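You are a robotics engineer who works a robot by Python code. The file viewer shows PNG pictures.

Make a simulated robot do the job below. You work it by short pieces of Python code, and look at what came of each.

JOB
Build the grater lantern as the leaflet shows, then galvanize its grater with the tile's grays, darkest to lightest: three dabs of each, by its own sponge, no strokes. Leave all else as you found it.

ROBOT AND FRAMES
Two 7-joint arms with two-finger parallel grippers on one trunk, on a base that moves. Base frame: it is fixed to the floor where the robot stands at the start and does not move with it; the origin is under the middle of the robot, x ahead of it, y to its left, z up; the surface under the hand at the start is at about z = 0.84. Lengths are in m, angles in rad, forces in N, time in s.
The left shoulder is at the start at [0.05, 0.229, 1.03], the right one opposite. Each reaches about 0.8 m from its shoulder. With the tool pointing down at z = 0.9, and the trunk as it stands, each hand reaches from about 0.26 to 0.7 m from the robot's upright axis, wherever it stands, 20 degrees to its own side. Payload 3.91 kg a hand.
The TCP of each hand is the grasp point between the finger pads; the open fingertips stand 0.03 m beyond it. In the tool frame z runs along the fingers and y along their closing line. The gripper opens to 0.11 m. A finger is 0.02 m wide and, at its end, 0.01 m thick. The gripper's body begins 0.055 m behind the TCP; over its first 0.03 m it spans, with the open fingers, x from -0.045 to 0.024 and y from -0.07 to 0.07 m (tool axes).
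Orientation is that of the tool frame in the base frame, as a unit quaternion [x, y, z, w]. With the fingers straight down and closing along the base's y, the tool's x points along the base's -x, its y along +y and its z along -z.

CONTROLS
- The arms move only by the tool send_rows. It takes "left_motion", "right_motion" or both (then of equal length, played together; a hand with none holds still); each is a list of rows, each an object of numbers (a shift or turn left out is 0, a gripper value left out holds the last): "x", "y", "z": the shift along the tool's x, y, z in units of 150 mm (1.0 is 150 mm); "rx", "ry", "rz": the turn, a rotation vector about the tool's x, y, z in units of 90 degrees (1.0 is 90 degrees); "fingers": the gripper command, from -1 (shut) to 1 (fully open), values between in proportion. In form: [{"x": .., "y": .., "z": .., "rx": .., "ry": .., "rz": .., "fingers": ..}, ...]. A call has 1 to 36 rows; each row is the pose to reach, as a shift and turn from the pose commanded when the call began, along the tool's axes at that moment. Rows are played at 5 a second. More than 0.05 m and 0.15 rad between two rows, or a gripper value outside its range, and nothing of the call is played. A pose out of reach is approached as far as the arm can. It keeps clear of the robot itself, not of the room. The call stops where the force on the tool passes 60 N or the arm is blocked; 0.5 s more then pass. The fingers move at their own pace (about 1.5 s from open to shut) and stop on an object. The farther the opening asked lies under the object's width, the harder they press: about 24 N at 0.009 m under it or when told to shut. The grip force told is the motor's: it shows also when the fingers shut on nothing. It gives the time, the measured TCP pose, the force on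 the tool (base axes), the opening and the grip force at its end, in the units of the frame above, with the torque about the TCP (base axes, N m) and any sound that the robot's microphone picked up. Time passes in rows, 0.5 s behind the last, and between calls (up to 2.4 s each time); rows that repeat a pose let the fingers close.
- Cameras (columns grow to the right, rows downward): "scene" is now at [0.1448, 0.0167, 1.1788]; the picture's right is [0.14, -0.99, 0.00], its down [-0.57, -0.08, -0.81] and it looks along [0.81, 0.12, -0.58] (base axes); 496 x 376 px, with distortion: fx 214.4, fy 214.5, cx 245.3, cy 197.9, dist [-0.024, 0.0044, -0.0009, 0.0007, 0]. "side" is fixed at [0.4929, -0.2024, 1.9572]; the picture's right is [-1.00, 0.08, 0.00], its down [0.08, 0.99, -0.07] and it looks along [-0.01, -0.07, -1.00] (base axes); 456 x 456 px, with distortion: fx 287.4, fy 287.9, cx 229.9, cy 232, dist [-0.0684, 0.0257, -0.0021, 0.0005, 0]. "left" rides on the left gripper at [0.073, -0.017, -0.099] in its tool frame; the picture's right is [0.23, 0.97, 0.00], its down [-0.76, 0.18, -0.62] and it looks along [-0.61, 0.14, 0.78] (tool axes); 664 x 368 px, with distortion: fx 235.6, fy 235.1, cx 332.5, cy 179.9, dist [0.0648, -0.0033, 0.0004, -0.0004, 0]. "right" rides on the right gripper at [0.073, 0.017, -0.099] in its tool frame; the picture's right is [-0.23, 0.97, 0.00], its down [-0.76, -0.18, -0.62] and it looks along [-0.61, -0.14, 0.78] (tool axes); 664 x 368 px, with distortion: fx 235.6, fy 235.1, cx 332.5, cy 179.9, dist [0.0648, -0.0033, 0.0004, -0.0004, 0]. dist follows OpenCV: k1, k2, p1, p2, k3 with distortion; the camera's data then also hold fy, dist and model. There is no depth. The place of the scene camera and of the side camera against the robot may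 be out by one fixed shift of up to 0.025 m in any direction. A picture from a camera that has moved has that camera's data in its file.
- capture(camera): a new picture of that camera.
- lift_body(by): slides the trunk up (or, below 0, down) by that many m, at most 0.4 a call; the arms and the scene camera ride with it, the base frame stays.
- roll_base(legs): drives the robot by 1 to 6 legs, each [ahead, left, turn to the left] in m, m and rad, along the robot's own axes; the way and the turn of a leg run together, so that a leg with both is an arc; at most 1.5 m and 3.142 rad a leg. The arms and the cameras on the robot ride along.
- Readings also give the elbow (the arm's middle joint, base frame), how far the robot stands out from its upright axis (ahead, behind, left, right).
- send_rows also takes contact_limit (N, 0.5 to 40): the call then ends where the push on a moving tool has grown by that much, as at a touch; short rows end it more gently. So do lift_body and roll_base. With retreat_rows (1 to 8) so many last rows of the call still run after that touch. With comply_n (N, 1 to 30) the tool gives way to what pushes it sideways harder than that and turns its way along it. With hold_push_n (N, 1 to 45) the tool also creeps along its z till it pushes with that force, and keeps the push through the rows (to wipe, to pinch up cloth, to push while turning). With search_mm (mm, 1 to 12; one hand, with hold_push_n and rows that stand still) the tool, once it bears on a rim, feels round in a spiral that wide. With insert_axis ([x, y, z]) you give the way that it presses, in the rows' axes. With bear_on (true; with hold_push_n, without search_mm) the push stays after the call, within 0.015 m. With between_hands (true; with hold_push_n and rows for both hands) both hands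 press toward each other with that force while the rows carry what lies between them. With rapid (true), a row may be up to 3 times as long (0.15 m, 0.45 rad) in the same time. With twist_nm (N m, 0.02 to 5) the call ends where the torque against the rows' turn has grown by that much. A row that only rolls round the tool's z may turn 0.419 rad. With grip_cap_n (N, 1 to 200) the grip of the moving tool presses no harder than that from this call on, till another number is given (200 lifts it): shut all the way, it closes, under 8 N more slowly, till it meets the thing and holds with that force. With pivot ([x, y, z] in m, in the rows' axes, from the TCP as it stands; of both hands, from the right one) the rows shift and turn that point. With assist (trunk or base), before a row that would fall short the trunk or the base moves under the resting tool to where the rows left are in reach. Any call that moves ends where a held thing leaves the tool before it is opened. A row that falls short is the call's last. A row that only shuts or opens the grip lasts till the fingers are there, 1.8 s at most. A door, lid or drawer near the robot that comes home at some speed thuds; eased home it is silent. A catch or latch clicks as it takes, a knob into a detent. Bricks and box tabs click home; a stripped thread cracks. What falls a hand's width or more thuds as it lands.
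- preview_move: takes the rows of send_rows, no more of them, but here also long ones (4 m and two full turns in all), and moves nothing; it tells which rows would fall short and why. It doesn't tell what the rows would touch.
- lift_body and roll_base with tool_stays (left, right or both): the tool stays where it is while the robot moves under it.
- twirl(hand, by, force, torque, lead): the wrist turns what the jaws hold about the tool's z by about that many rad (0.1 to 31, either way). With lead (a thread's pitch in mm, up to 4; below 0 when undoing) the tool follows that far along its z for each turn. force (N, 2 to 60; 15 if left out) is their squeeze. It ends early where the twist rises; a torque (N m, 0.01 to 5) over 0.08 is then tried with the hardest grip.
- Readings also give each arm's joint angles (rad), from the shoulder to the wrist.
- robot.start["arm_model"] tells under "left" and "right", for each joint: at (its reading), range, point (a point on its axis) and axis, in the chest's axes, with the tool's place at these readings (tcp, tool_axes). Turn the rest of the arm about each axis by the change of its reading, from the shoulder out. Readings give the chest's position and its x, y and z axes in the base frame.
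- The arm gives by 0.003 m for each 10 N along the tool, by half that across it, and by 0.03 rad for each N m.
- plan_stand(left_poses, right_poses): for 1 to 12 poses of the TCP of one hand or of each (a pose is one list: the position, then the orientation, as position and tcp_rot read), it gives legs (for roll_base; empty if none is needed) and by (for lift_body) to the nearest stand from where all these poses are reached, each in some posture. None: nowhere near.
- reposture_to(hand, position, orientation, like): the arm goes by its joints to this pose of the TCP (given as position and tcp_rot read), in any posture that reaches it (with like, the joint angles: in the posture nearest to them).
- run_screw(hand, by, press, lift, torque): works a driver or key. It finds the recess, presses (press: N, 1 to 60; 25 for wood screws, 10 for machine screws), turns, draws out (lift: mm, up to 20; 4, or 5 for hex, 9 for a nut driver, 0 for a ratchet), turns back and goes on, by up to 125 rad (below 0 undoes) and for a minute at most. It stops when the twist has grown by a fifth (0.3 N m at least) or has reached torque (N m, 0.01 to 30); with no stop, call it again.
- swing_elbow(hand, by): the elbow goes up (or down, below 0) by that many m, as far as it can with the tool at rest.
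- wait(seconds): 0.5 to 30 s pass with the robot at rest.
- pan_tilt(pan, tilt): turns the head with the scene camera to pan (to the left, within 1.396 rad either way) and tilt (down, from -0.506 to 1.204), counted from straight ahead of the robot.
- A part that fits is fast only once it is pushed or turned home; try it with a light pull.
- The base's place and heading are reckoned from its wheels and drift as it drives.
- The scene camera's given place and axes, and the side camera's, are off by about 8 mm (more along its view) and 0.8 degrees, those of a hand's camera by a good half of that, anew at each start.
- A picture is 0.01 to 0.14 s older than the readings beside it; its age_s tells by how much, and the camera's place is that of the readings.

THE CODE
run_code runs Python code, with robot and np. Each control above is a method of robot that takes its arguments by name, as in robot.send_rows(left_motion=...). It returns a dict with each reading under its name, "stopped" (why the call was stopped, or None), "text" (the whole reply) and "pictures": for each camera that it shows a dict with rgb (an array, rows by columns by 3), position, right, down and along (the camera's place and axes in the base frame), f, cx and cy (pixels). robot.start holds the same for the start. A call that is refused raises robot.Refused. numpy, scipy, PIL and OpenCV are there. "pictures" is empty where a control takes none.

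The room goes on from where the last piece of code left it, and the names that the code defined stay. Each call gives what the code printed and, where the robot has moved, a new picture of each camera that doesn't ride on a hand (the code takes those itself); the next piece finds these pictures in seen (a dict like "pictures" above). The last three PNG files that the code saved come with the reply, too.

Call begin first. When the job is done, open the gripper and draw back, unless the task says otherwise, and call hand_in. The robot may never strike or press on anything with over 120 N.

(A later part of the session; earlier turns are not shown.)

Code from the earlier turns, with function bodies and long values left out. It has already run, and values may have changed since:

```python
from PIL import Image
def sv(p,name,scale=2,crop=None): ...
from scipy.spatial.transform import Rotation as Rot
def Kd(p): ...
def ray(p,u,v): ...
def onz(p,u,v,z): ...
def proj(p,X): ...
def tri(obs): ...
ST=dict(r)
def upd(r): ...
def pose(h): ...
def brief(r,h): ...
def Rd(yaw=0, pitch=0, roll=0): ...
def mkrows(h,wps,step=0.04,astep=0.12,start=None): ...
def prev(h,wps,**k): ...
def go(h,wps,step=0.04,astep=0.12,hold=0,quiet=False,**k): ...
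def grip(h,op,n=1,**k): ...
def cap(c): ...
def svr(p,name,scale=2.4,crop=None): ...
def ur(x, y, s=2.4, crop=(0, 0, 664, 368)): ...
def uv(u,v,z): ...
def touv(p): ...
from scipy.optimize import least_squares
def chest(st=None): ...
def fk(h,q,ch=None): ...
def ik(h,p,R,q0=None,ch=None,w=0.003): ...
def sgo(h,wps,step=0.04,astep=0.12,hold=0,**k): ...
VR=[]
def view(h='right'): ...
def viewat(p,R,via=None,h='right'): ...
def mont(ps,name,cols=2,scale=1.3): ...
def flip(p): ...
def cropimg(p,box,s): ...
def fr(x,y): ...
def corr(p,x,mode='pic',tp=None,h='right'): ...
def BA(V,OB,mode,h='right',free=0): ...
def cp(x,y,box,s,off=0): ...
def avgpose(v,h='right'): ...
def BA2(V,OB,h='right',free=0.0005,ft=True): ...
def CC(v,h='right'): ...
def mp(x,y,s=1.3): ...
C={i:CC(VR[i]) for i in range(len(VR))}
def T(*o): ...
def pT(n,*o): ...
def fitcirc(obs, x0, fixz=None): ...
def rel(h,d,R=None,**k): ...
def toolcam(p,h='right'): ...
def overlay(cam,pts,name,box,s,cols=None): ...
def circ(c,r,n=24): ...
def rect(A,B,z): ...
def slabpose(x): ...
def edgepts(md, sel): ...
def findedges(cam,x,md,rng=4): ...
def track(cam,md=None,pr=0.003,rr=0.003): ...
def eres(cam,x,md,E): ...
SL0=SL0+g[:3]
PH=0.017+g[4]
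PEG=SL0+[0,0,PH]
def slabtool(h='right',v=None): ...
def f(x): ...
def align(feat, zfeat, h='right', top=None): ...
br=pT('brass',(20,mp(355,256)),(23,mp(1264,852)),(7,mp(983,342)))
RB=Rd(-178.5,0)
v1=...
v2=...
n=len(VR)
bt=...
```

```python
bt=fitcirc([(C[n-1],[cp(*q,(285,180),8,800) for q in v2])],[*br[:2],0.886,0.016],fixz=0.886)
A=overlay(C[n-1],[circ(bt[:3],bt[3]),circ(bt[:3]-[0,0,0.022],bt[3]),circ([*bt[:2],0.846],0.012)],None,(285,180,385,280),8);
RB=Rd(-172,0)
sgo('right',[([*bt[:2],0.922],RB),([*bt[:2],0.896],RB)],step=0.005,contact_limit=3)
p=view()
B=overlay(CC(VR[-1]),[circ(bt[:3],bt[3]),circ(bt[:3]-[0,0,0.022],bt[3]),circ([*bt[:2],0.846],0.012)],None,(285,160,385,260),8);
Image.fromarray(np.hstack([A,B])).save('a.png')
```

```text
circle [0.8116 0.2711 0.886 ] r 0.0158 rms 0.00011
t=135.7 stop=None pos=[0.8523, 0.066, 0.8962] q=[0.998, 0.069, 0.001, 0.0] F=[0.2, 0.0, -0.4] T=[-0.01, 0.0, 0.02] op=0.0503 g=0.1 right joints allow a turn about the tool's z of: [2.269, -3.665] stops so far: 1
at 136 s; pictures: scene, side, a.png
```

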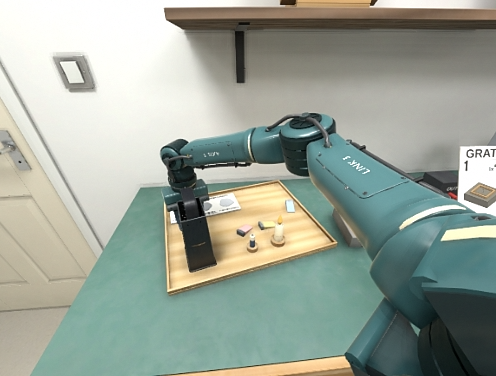

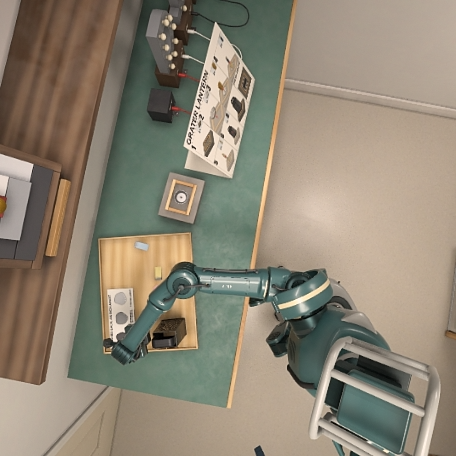

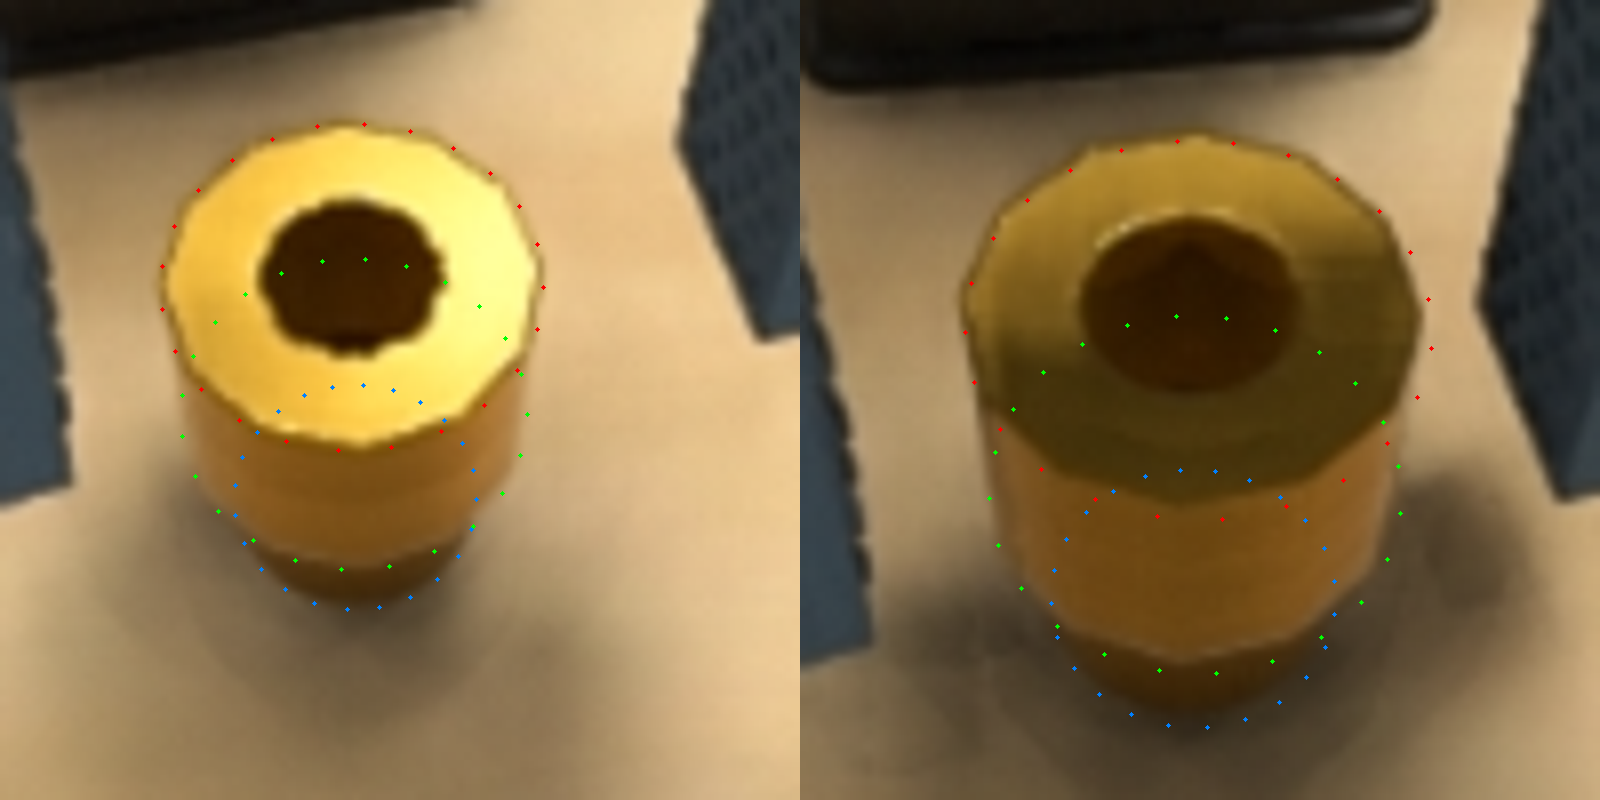

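```python
Rt=pose('right')[1]
rel('right',Rt.apply([-0.0005,0.0003,0]))
grip('right',0.0,n=3,grip_cap_n=20)
p=view(); pB0=p; zB0=pose('right')[0][2]; brief(ST,'right')
rel('right',[0.003,0,0.02],step=0.005,contact_limit=4)
p=view(); pB1=p
Image.fromarray(np.hstack([cropimg(pB0,(285,160,385,260),8),cropimg(pB1,(285,160,385,260),8)])).save('a.png')
```

```text
t=136.5 stop=None pos=[0.8523, 0.066, 0.8962] q=[0.998, 0.069, 0.001, 0.0] F=[-0.1, -0.4, -0.1] T=[-0.02, 0.01, -0.01] op=0.0503 g=0.0 right joints allow a turn about the tool's z of: [2.269, -3.665] stops so far: 1
t=137.9 stop=None pos=[0.8508, 0.0667, 0.8965] q=[0.998, 0.069, 0.001, 0.0] F=[0.1, 0.5, 1.1] T=[-0.02, -0.03, 0.02] op=0.0297 g=18.6 right joints allow a turn about the tool's z of: [2.269, -3.665] stops so far: 1
t=138.4 stop=None pos=[0.8508, 0.0667, 0.8965] q=[0.998, 0.069, 0.001, 0.0] F=[-0.5, 0.1, -0.1] T=[0.02, -0.01, -0.03] op=0.0297 g=18.2 stops so far: 1
t=139.8 stop=None pos=[0.8528, 0.0658, 0.9154] q=[0.998, 0.069, 0.001, 0.0] F=[-0.2, 0.6, -0.3] T=[0.01, 0.0, -0.01] op=0.0297 g=18.8 right joints allow a turn about the tool's z of: [2.269, -3.665] stops so far: 1
at 140 s; pictures: scene, side, a.png
```

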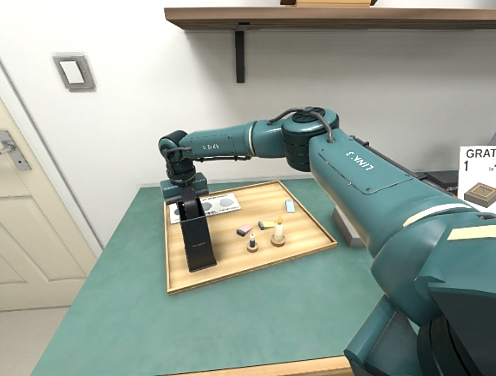

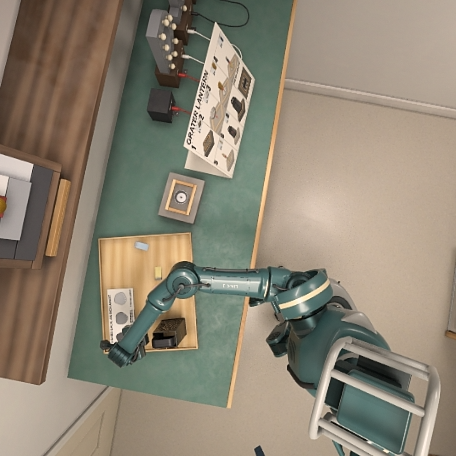

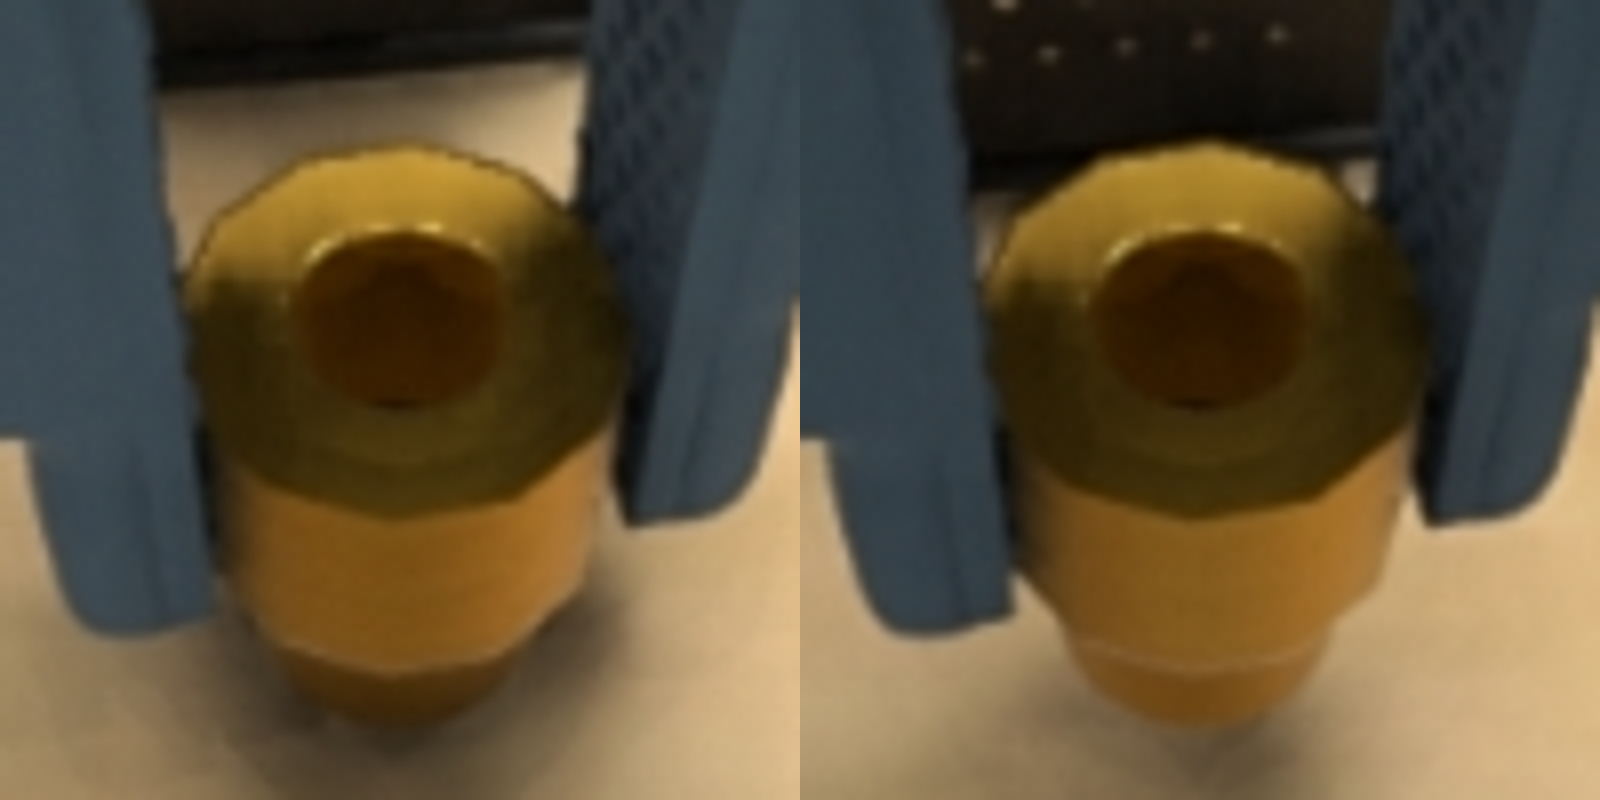

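```python
tc=toolcam(pB1); bx=(285,160)
top=[(985,310),(1020,215),(1100,158),(1210,138),(1315,165),(1425,335),(1397,420),(1318,495),(1197,520),(1078,497)]
bot=[(1060,635),(1080,675),(1130,715),(1197,730),(1262,718),(1310,680),(1332,635)]
def fc(tc,pts,z):
    s=least_squares(lambda x:[np.linalg.norm(onz(tc,*q,z)[:2]-x[:2])-x[2] for q in pts],[0,0,0.012],x_scale=0.001); return s.x,np.std(s.fun)
for z_ in (0.009,0.0105,0.012): print('top',z_,*fc(tc,[cp(*q,bx,8,800) for q in top],z_))
for z_ in (0.049,0.0505,0.052): print('bot',z_,*fc(tc,[cp(*q,bx,8,800) for q in bot],z_))
sgo('right',[(uv(0.822,0.274,0.96),RB),(uv(0.825,0.272,1.0),RB),(uv(0.86,0.13,1.02),RB)],step=0.015)
```

```text
top 0.009 [0.0012 0.     0.0155] 0.0004451541035126174
top 0.0105 [ 0.0001 -0.0003  0.0157] 0.00045162844439653756
top 0.012 [-0.0009 -0.0005  0.016 ] 0.0004581027852804499
bot 0.049 [0.0014 0.     0.0118] 5.749983815354362e-05
bot 0.0505 [ 0.0006 -0.0002  0.0119] 5.810241443693832e-05
bot 0.052 [-0.0001 -0.0004  0.012 ] 5.8704990721317544e-05
t=144.2 stop=None pos=[0.8668, -0.0817, 1.0199] q=[0.998, 0.069, 0.001, 0.0] F=[-0.8, 0.3, -0.4] T=[-0.02, 0.01, 0.01] op=0.0297 g=18.1 right joints allow a turn about the tool's z of: [2.618, -3.316] stops so far: 1
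at 144 s; pictures: scene, side
```

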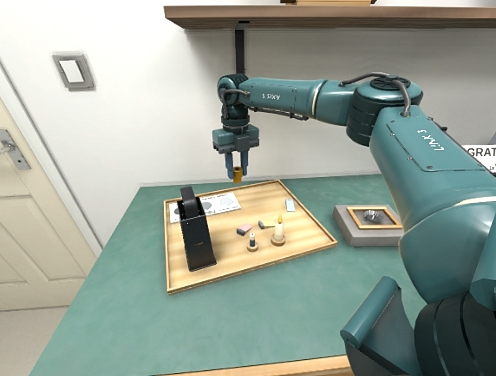

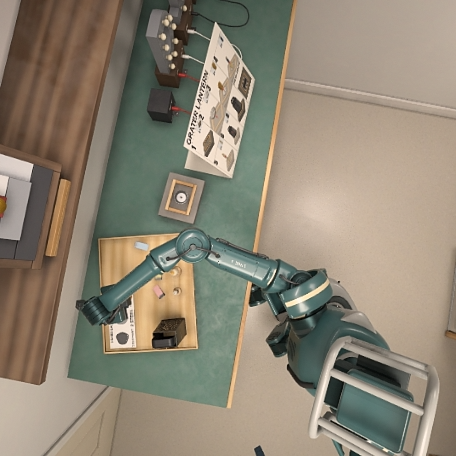

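```python
RS=Rd(-110,0); fB=np.array([0.0007,-0.0001,0.0503])
sgo('right',[(uv(0.83,-0.08,1.02),Rd(-140,0)),([*PEG[:2],1.0],RS),([*PEG[:2],0.958],RS)],step=0.025)
def servo(feat,zf,n=4,tol=0.00035,gain=0.8):
    for i in range(n):
        view(); d=align(feat,zf)
        if np.linalg.norm(d[:2])<tol and abs(d[2])<0.001: break
        if i<n-1: rel('right',d*(gain if np.linalg.norm(d)<0.002 else 1),step=0.004,hold=1,quiet=True)
    return d
servo(fB,PH+0.003,n=5)
o,R,t,Rt=slabtool()
overlay(CC(VR[-1]),[circ(o+[0,0,PH],0.003,8),circ(t+Rt.apply(fB),0.012)],'a.png',(220,130,440,320),6);
```

```text
t=148.3 stop=None pos=[0.6786, -0.4219, 0.9582] q=[0.821, 0.571, -0.001, 0.0] F=[0.1, -0.1, -1.1] T=[0.03, 0.01, 0.02] op=0.0297 g=18.7 right joints allow a turn about the tool's z of: [4.189, -1.745] stops so far: 1
track [ 0.0002  0.0001 -0.0004 -0.0004  0.0007 -0.0002] 166 0.4
off [-0.001  -0.0016 -0.0083]
track [-0.0006 -0.0003 -0.0004  0.0003  0.     -0.0003] 164 0.16
off [ 0.0008 -0.0003 -0.0008]
track [-0.0002 -0.0006 -0.0009  0.0002  0.0001 -0.0004] 170 0.21
off [-0.0002 -0.0002 -0.0007]
track [-0.0002 -0.0006 -0.0009  0.0002  0.0001 -0.0004] 170 0.21
at 152 s; pictures: scene, side, a.png
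```

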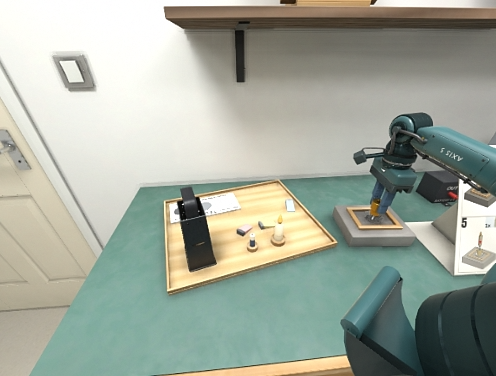

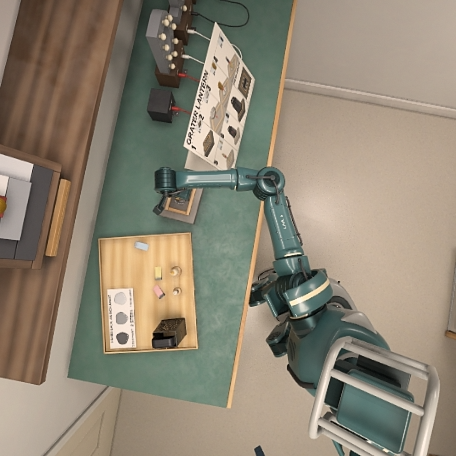

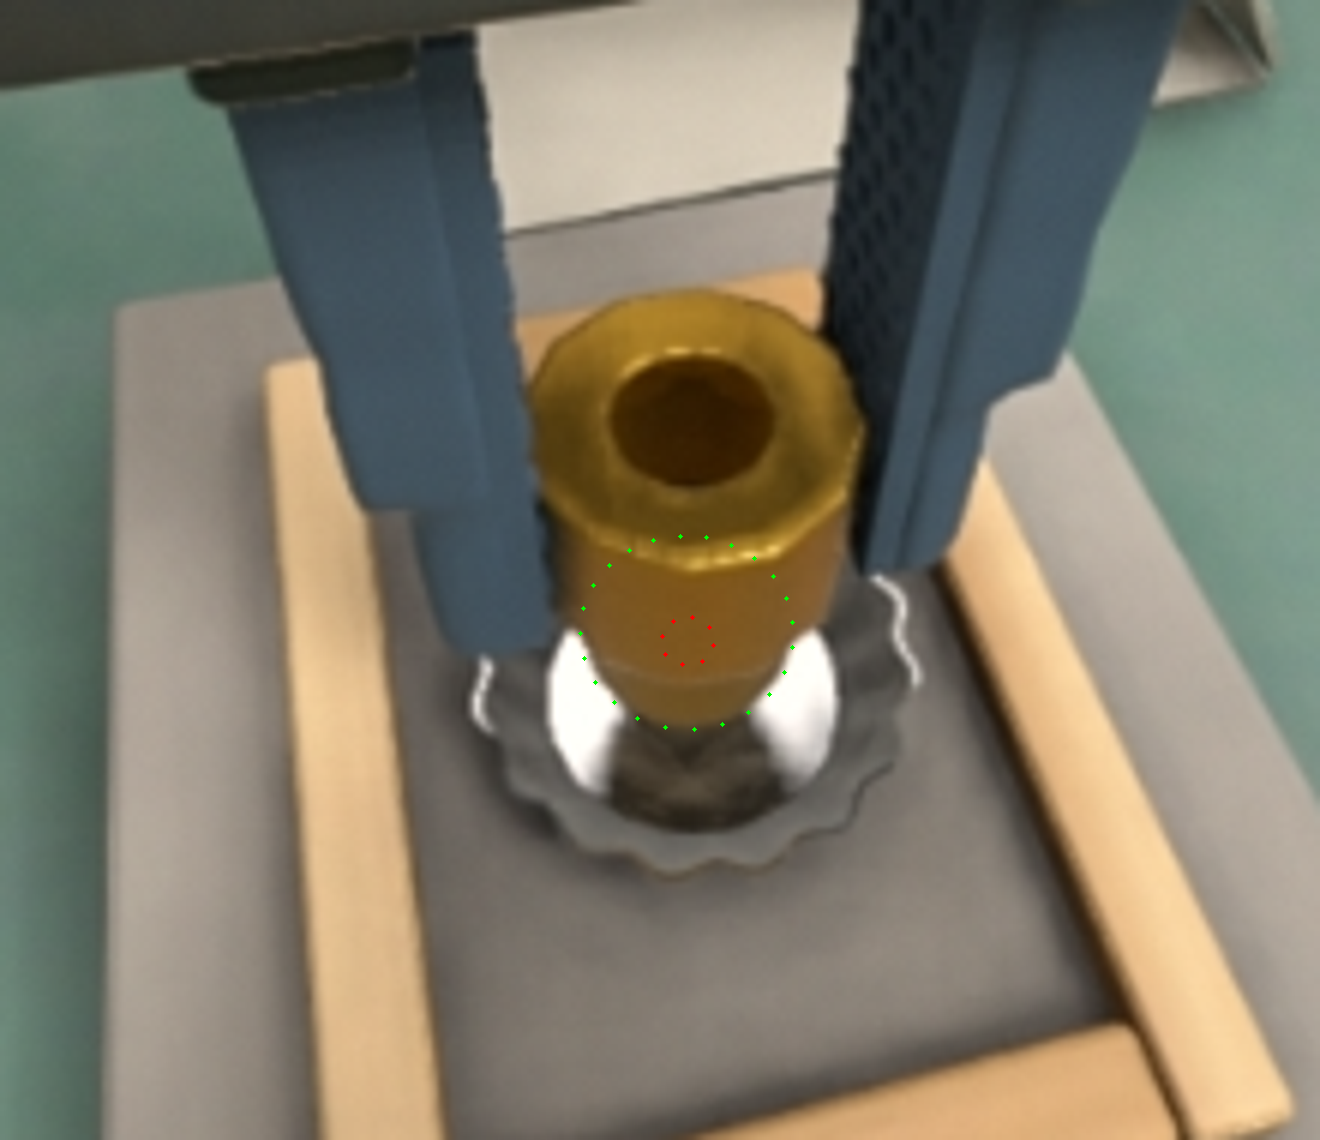

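```python
rel('right',[0,0,-0.010],step=0.001,contact_limit=4)
view(); brief(ST,'right'); d=align(fB,0)
o,R,t,Rt=slabtool()
overlay(CC(VR[-1]),[circ(o+[0,0,PH],0.003,8),circ(t+Rt.apply(fB),0.012)],'a.png',(220,130,440,320),5);
```

```text
t=154.1 stop=None pos=[0.6772, -0.4234, 0.9404] q=[0.821, 0.571, 0.0, 0.0] F=[0.4, 1.2, -0.3] T=[-0.02, 0.03, 0.01] op=0.0297 g=18.3 right joints allow a turn about the tool's z of: [4.189, -1.745] stops so far: 1
t=154.6 stop=None pos=[0.6771, -0.4234, 0.9403] q=[0.821, 0.571, -0.001, 0.0] F=[-0.2, -0.2, -0.7] T=[-0.01, -0.04, 0.03] op=0.0297 g=18.6 stops so far: 1
track [ 0.0003 -0.0005 -0.0005 -0.      0.0004  0.0002] 158 0.15
off [ 0.0001 -0.0002 -0.0078]
track [ 0.0003 -0.0005 -0.0005 -0.      0.0004  0.0002] 158 0.15
at 155 s; pictures: scene, side, a.png
```

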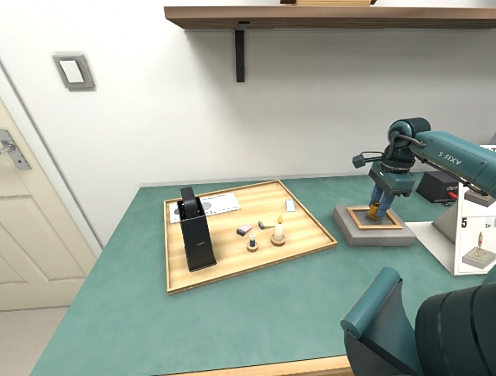

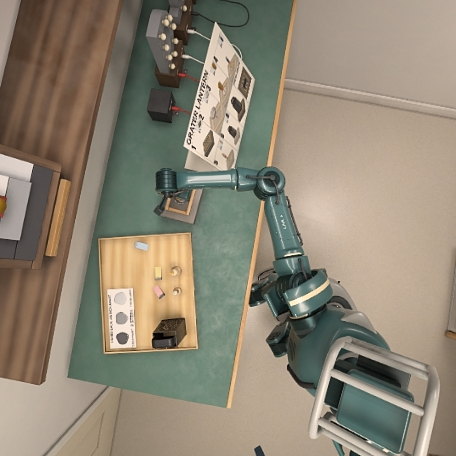

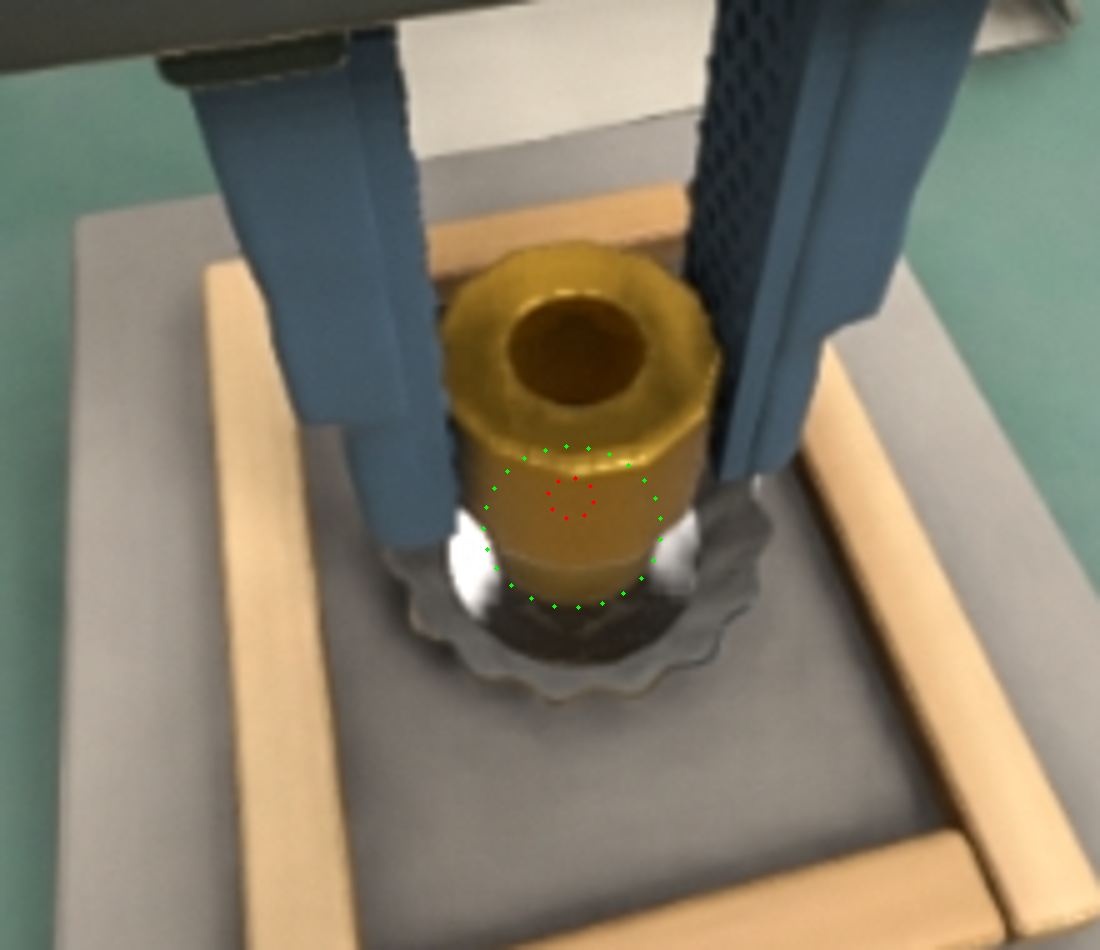

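```python
rel('right',[0,0,-0.014],step=0.001,contact_limit=8)
view(); brief(ST,'right'); d=align(fB,0)
o,R,t,Rt=slabtool()
overlay(CC(VR[-1]),[circ(o+[0,0,PH],0.003,8),circ(t+Rt.apply(fB),0.012)],'a.png',(220,130,440,320),5);
```

```text
t=157.2 stop=stopped in row 11 (right hand): the force on the tool changed by as much as was asked; the commanded pose now lies on the row's line, as far along as the tool got pos=[0.6769, -0.4238, 0.9348] q=[0.818, 0.575, -0.001, 0.0] F=[0.9, -0.8, -0.1] T=[0.03, -0.05, 0.02] op=0.0295 g=17.9 right joints allow a turn about the tool's z of: [4.189, -1.745] stops so far: 1 stopped in row 11 (right hand): the force on the tool changed by as much as was asked; the commanded pose now lies on the row's line, as far along as the tool got
t=157.8 stop=None pos=[0.6769, -0.4238, 0.9348] q=[0.818, 0.575, -0.001, 0.0] F=[0.6, -0.4, -0.7] T=[-0.03, 0.0, 0.0] op=0.0295 g=18.8 stops so far: 1
track [-0.0001 -0.     -0.0012 -0.0002  0.0002  0.0005] 161 0.19
off [ 0.      0.0003 -0.0033]
track [-0.0001 -0.     -0.0012 -0.0002  0.0002  0.0005] 161 0.19
at 158 s; pictures: scene, side, a.png
```

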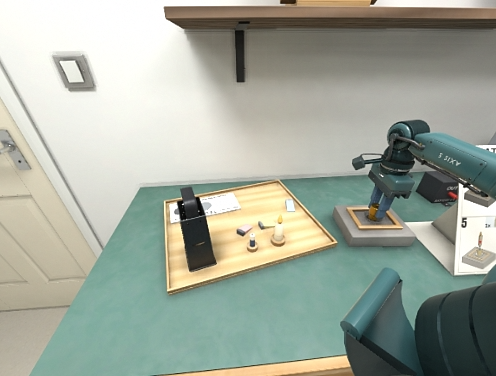

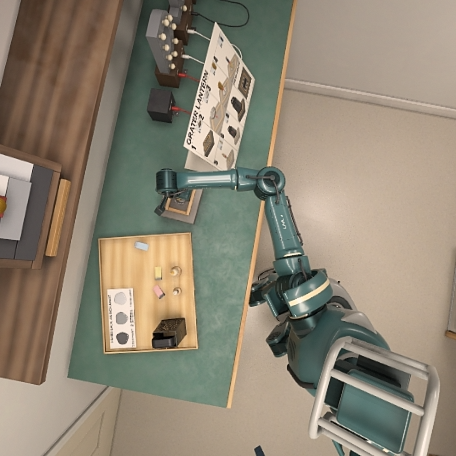

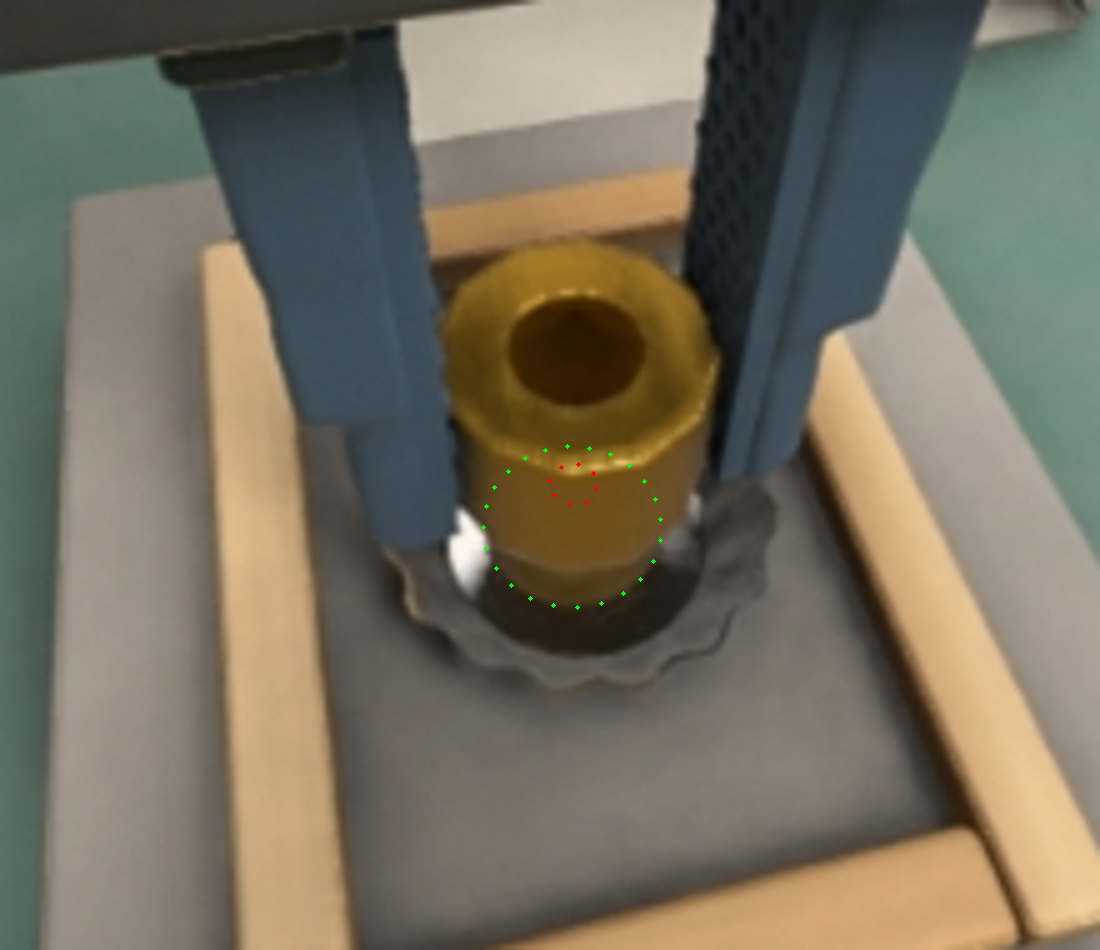

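```python
r=upd(robot.send_rows(right_motion=[dict(z=0)]*10,hold_push_n=12,bear_on=True)); brief(r,'right')
view(); brief(ST,'right'); d=align(fB,0)
o,R,t,Rt=slabtool()
overlay(CC(VR[-1]),[circ(o+[0,0,PH],0.003,8),circ(t+Rt.apply(fB),0.012)],'a.png',(220,130,440,320),5);
```

```text
t=159.9 stop=None pos=[0.6765, -0.4229, 0.9343] q=[0.818, 0.575, 0.0, 0.001] F=[-1.5, -3.1, 14.2] T=[0.01, 0.06, 0.03] op=0.029 g=17.4 right joints allow a turn about the tool's z of: [4.189, -1.745] stops so far: 1
t=160.4 stop=None pos=[0.6765, -0.4229, 0.9343] q=[0.818, 0.575, -0.001, 0.001] F=[-1.0, -2.1, 11.8] T=[-0.03, 0.04, 0.03] op=0.029 g=16.9 stops so far: 1
track [ 0.0001  0.     -0.001  -0.0003  0.0005  0.0004] 159 0.2
off [-0.0001 -0.     -0.0025]
track [ 0.0001  0.     -0.001  -0.0003  0.0005  0.0004] 159 0.2
at 160 s; pictures: scene, side, a.png
```

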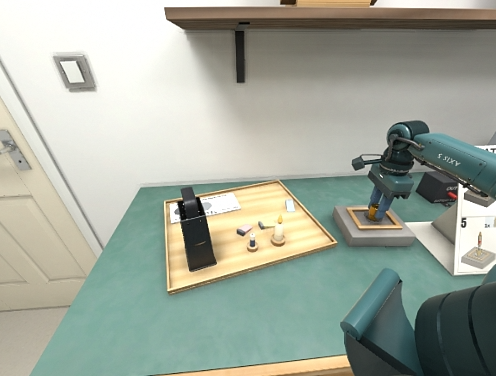

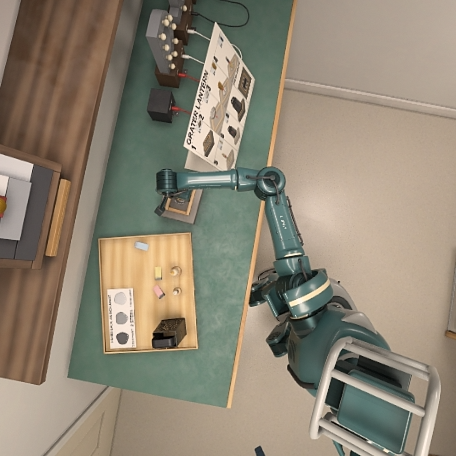

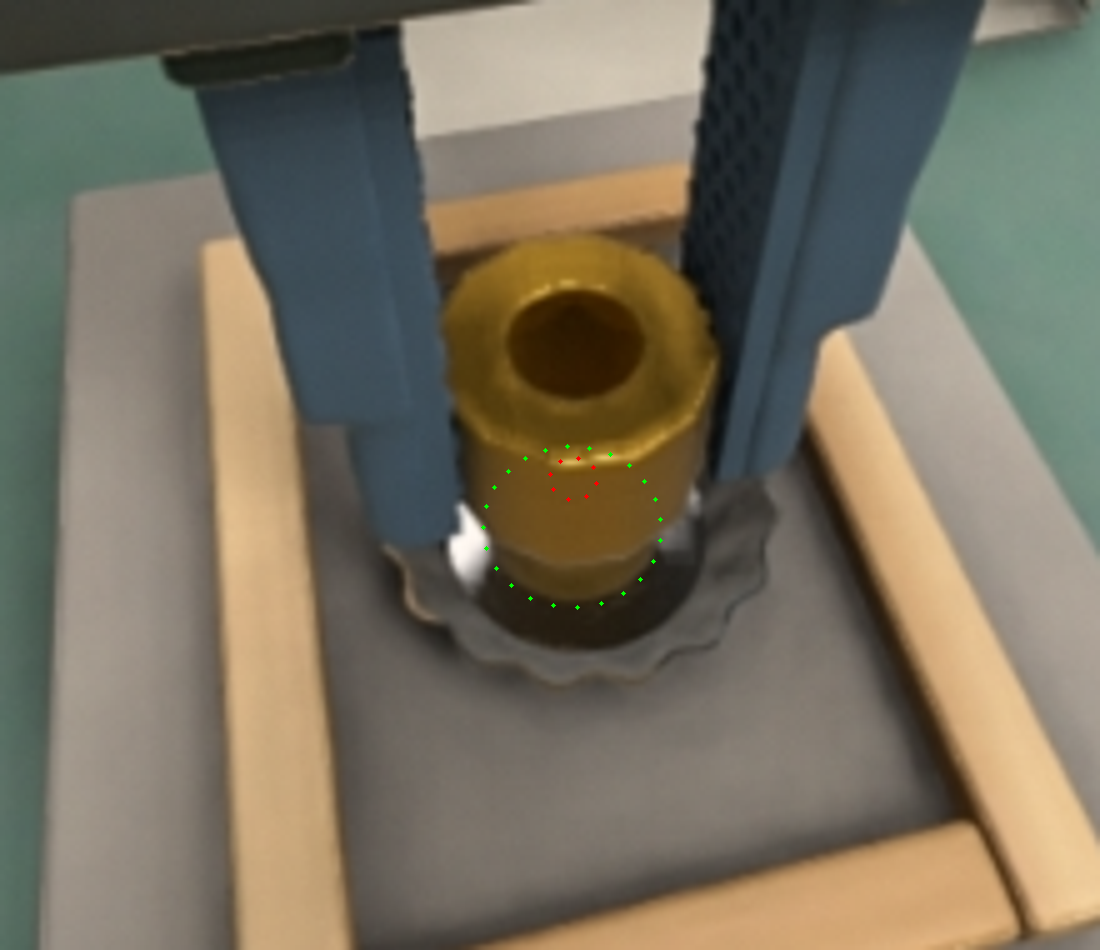

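```python
rel('right',[0,0,0.003],step=0.002)
grip('right',0.045,n=4)
rel('right',[0,0,0.04],step=0.01)
grip('right',0.11,n=3)
n0=len(VR)
viewat(uv(0.76,-0.215,0.96),Rd(-110,0))
viewat(uv(0.76,-0.235,0.965),Rd(-110,25))
viewat(uv(0.74,-0.24,0.96),Rd(-30,10),via=[(uv(0.75,-0.23,0.98),Rd(-70,10))])
ims=[]
for v in VR[n0:]:
    o,R,t,Rt=slabtool(v=v); c=CC(v); q=fr(*proj(c,o+[0,0,0.012])[0]); b=(int(q[0])-50,int(q[1])-50)
    print(b); ims.append(cropimg(c,(*b,b[0]+100,b[1]+100),6))
Image.fromarray(np.hstack(ims)).save('a.png')
```

```text
t=161.0 stop=None pos=[0.6765, -0.423, 0.9343] q=[0.818, 0.575, -0.001, 0.0] F=[-1.2, 0.1, 6.3] T=[-0.01, -0.01, 0.05] op=0.029 g=17.3 right joints allow a turn about the tool's z of: [4.189, -1.745] stops so far: 1
t=162.6 stop=None pos=[0.6764, -0.4231, 0.9344] q=[0.818, 0.575, -0.001, 0.0] F=[-0.5, -0.2, 0.2] T=[0.01, 0.01, -0.02] op=0.0451 g=0.0 right joints allow a turn about the tool's z of: [4.189, -1.745] stops so far: 1
t=163.9 stop=None pos=[0.676, -0.4232, 0.9714] q=[0.818, 0.575, 0.0, 0.001] F=[-0.4, -0.1, 0.1] T=[-0.03, 0.03, -0.04] op=0.0451 g=0.2 right joints allow a turn about the tool's z of: [4.189, -1.745] stops so far: 1
t=165.5 stop=None pos=[0.676, -0.4233, 0.9712] q=[0.818, 0.575, 0.0, 0.001] F=[0.4, -0.6, -0.6] T=[0.01, 0.01, 0.01] op=0.11 g=0.1 right joints allow a turn about the tool's z of: [4.189, -1.745] stops so far: 1
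36 [ 0.7599 -0.2152  0.9615] elbow [ 0.4728 -0.2888  1.1157] [1.965, 1.84, -1.819, 1.552, -1.676, 1.71, -1.143]
37 [ 0.7604 -0.2351  0.9642] elbow [ 0.494  -0.2824  1.1248] [1.869, 1.751, -1.824, 1.637, -1.99, 1.845, -1.037]
38 [ 0.7393 -0.2402  0.9602] elbow [ 0.4207 -0.3051  1.0956] [1.96, 2.019, -1.766, 1.731, -1.808, 1.607, -2.56]
track [-0.0003 -0.0003  0.      0.0001  0.0007 -0.0003] 206 0.19
(271, 159)
track [-0.0003 -0.0011 -0.0007 -0.0008  0.0006 -0.0014] 156 0.41
(290, 219)
track [-0.0009 -0.0002 -0.0004 -0.0014  0.     -0.0001] 211 0.35
(282, 185)
at 172 s; pictures: scene, side, a.png
```

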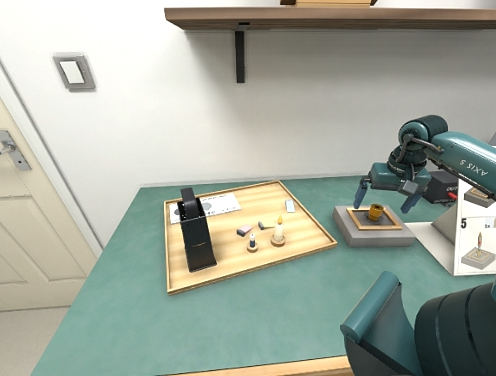

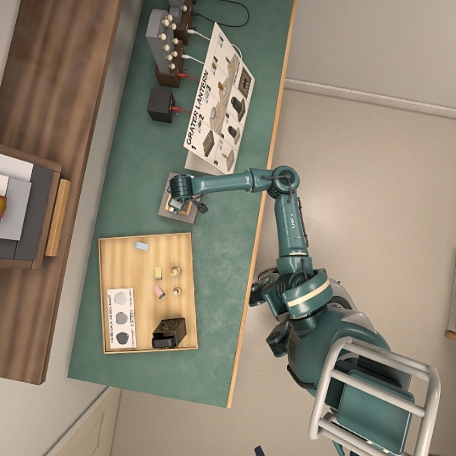

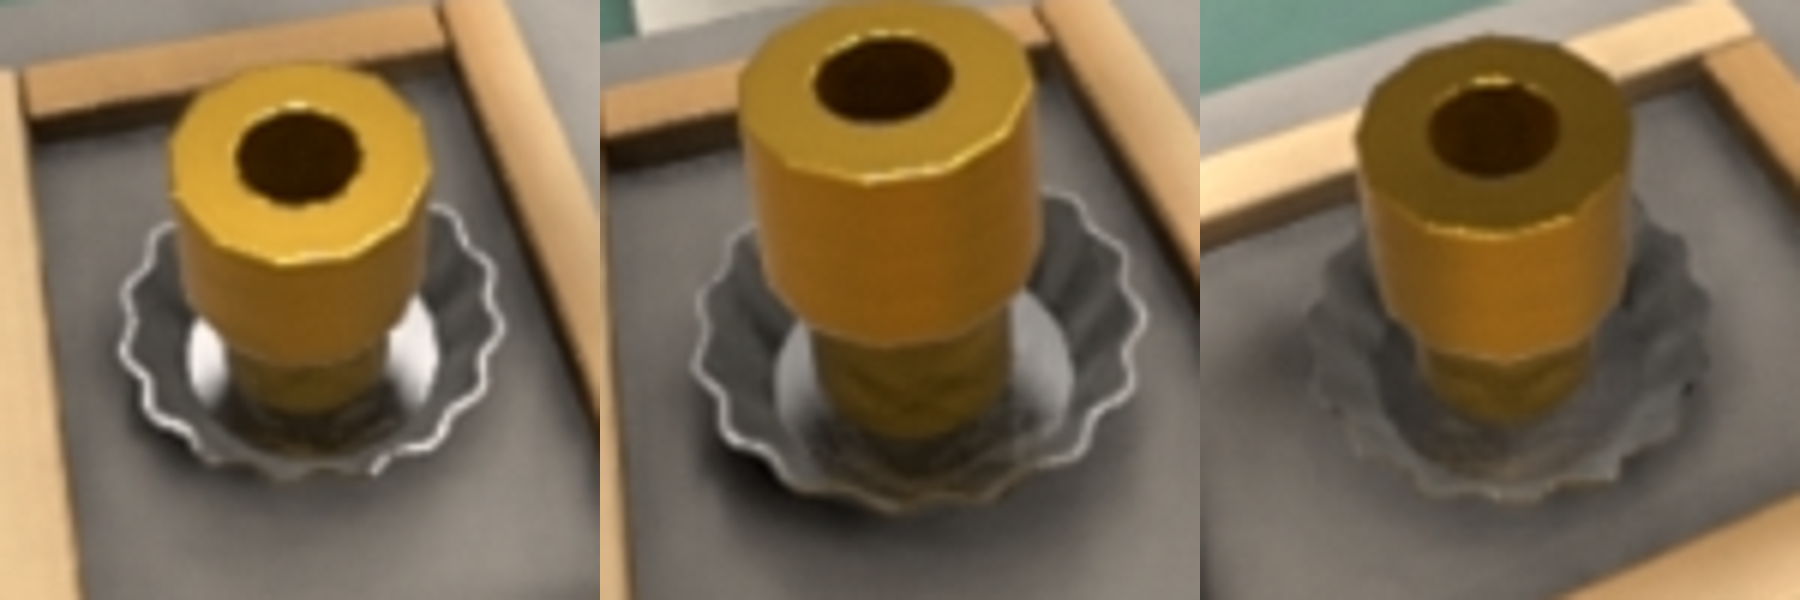

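```python
def slabcam(v,h='right'):
    c=CC(v,h); x,E,rms=track(c,pr=0.003,rr=0.0015); D=Rot.from_rotvec(x[3:]).inv(); q=dict(c)
    q['position']=SL0+D.apply(c['position']-SL0-x[:3])
    for k in('right','down','along'): q[k]=D.apply(c[k])
    return q
cs=[slabcam(v) for v in VR[n0:n0+3]]; bs=[(271,159),(290,219),(282,185)]
def ob(lists): return [(c,[cp(*q,b,6,600*k) for q in l]) for k,(c,b,l) in enumerate(zip(cs,bs,lists)) if l]
print('pin',touv(PEG))
x0=[*PEG[:2],0.89,0.015]
print('hole');HB=fitcirc(ob([[(236,160),(298,108),(363,157),(300,208),(255,122),(345,190)],[(814,82),(884,36),(953,76),(882,124)],[(1428,130),(1494,83),(1560,127),(1492,178)]]),[*PEG[:2],0.92,0.008])
print('bottom');fitcirc(ob([[(236,385),(265,408),(308,415),(350,403),(380,375)],[(822,390),(855,425),(905,438),(960,427),(1000,392)],[(1425,380),(1460,412),(1505,423),(1550,412),(1585,378)]]),[*PEG[:2],0.885,0.012])
print('floor');fitcirc(ob([[(186,360),(192,325),(200,405),(225,432),(438,345),(425,305),(432,385),(405,420)],[(773,390),(780,360),(790,435),(1075,365),(1060,325),(1030,292),(1062,412)],[]]),[*PEG[:2],0.882,0.018])
fitcirc(ob([[(186,360),(192,325),(200,405),(225,432),(438,345),(425,305),(432,385),(405,420)],[(773,390),(780,360),(790,435),(1075,365),(1060,325),(1030,292),(1062,412)],[]]),[*PEG[:2],0.882,0.018],fixz=0.882)
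for k in range(3):
    ims[k]=overlay(cs[k],[circ([*PEG[:2],0.8845],0.012),circ([*PEG[:2],0.8815],0.018),circ([*PEG[:2],0.893],0.026)],None,(*bs[k],bs[k][0]+100,bs[k][1]+100),6)
Image.fromarray(np.hstack(ims)).save('a.png')
```

```text
pin [ 0.759  -0.2461  0.8971]
hole
circle [ 0.759  -0.2461  0.9267] r 0.0074 rms 0.00014
bottom
circle [ 0.7591 -0.246   0.887 ] r 0.0118 rms 0.00026
floor
circle [ 0.7583 -0.2456  0.8846] r 0.0175 rms 0.00024
circle [ 0.7578 -0.2475  0.882 ] r 0.0178 rms 0.00026
at 172 s; pictures: a.png
```

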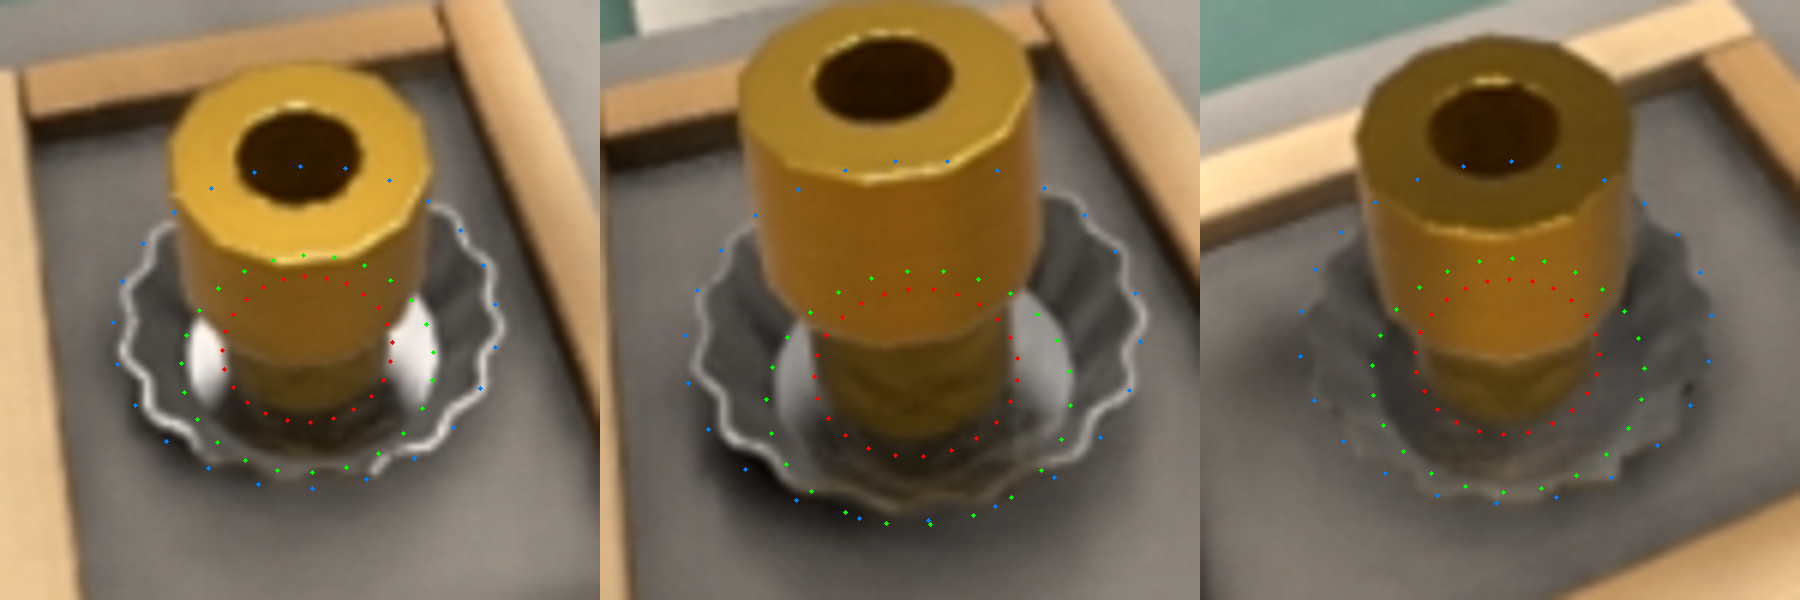

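```python
sgo('right',[([*PEG[:2],0.985],Rd(-30,0))])
grip('right',0.0,n=3,grip_cap_n=20)
sgo('right',[([*PEG[:2],0.965],Rd(-30,0))],step=0.01)
tip=np.array([0,0,0.03])
servo(tip,0.9267-SL0[2]+0.004,n=3)
rel('right',[0,0,-0.008],step=0.001,contact_limit=4)
view(); align(tip,0)
for F in (5,30,5):
    r=upd(robot.send_rows(right_motion=[dict(z=0)]*12,hold_push_n=F,bear_on=True)); brief(r,'right')
    view(); align(tip,0)
```

```text
t=172.7 stop=None pos=[0.6771, -0.4219, 0.9851] q=[0.257, 0.966, 0.001, 0.0] F=[-0.2, -0.5, 0.5] T=[-0.06, -0.02, -0.02] op=0.11 g=0.0 right joints allow a turn about the tool's z of: [5.585, -0.349] stops so far: 1
t=176.2 stop=None pos=[0.6774, -0.4223, 0.985] q=[0.259, 0.966, -0.001, 0.001] F=[0.4, -1.0, 0.4] T=[-0.01, -0.03, 0.0] op=0.0001 g=8.1 right joints allow a turn about the tool's z of: [5.585, -0.349] stops so far: 1
t=177.4 stop=None pos=[0.6767, -0.4235, 0.966] q=[0.259, 0.966, 0.0, 0.001] F=[0.2, 0.2, 0.4] T=[0.01, -0.01, 0.02] op=0.0001 g=7.4 right joints allow a turn about the tool's z of: [5.585, -0.349] stops so far: 1
track [-0.0006 -0.0011  0.0001 -0.0019  0.0019 -0.0003] 204 0.17
off [-0.0007 -0.0003 -0.0047]
track [ 0.0002 -0.0001  0.0002 -0.0024  0.0016 -0.0003] 201 0.16
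off [ 0.0002 -0.0004 -0.0002]
track [ 0.0002 -0.0002  0.0003 -0.002   0.0009 -0.0007] 202 0.16
off [ 0.0001 -0.0005 -0.0002]
t=182.0 stop=stopped in row 7 (right hand): the force on the tool changed by as much as was asked; the commanded pose now lies on the row's line, as far along as the tool got pos=[0.6771, -0.4205, 0.9576] q=[0.259, 0.966, -0.001, 0.001] F=[-0.3, 0.0, 0.2] T=[0.02, 0.03, 0.02] op=0.0001 g=7.6 right joints allow a turn about the tool's z of: [5.585, -0.349] stops so far: 1 stopped in row 7 (right hand): the force on the tool changed by as much as was asked; the commanded pose now lies on the row's line, as far along as the tool got
track [ 0.0002  0.0003 -0.0003 -0.0023  0.0012  0.0001] 200 0.17
off [ 0.0003 -0.0007 -0.045 ]
t=185.3 stop=None pos=[0.6771, -0.4205, 0.9575] q=[0.259, 0.966, 0.0, 0.001] F=[-1.7, 1.8, 6.2] T=[0.07, 0.1, -0.01] op=0.0001 g=8.0 right joints allow a turn about the tool's z of: [5.585, -0.349] stops so far: 1
track [ 0.0005  0.0008 -0.0002 -0.0013  0.0009  0.0011] 202 0.15
off [ 0.0003 -0.0006 -0.0449]
t=188.5 stop=None pos=[0.6771, -0.4201, 0.9575] q=[0.26, 0.966, -0.001, 0.002] F=[-5.0, -1.2, 27.7] T=[-0.03, 0.37, -0.01] op=0.0001 g=8.2 right joints allow a turn about the tool's z of: [5.585, -0.349] stops so far: 1
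track [ 0.0005  0.0005  0.0001 -0.0014  0.0009 -0.0007] 199 0.15
off [ 0.0003 -0.0011 -0.0449]
t=191.6 stop=None pos=[0.6772, -0.4204, 0.9575] q=[0.259, 0.966, 0.002, 0.0] F=[-2.1, 3.0, 5.5] T=[0.05, 0.06, -0.01] op=0.0001 g=7.5 right joints allow a turn about the tool's z of: [5.585, -0.349] stops so far: 1
track [ 0.0008  0.0009 -0.0005 -0.0013  0.001  -0.0001] 198 0.15
off [ 0.0003 -0.0009 -0.045 ]
at 192 s; pictures: scene, side
```

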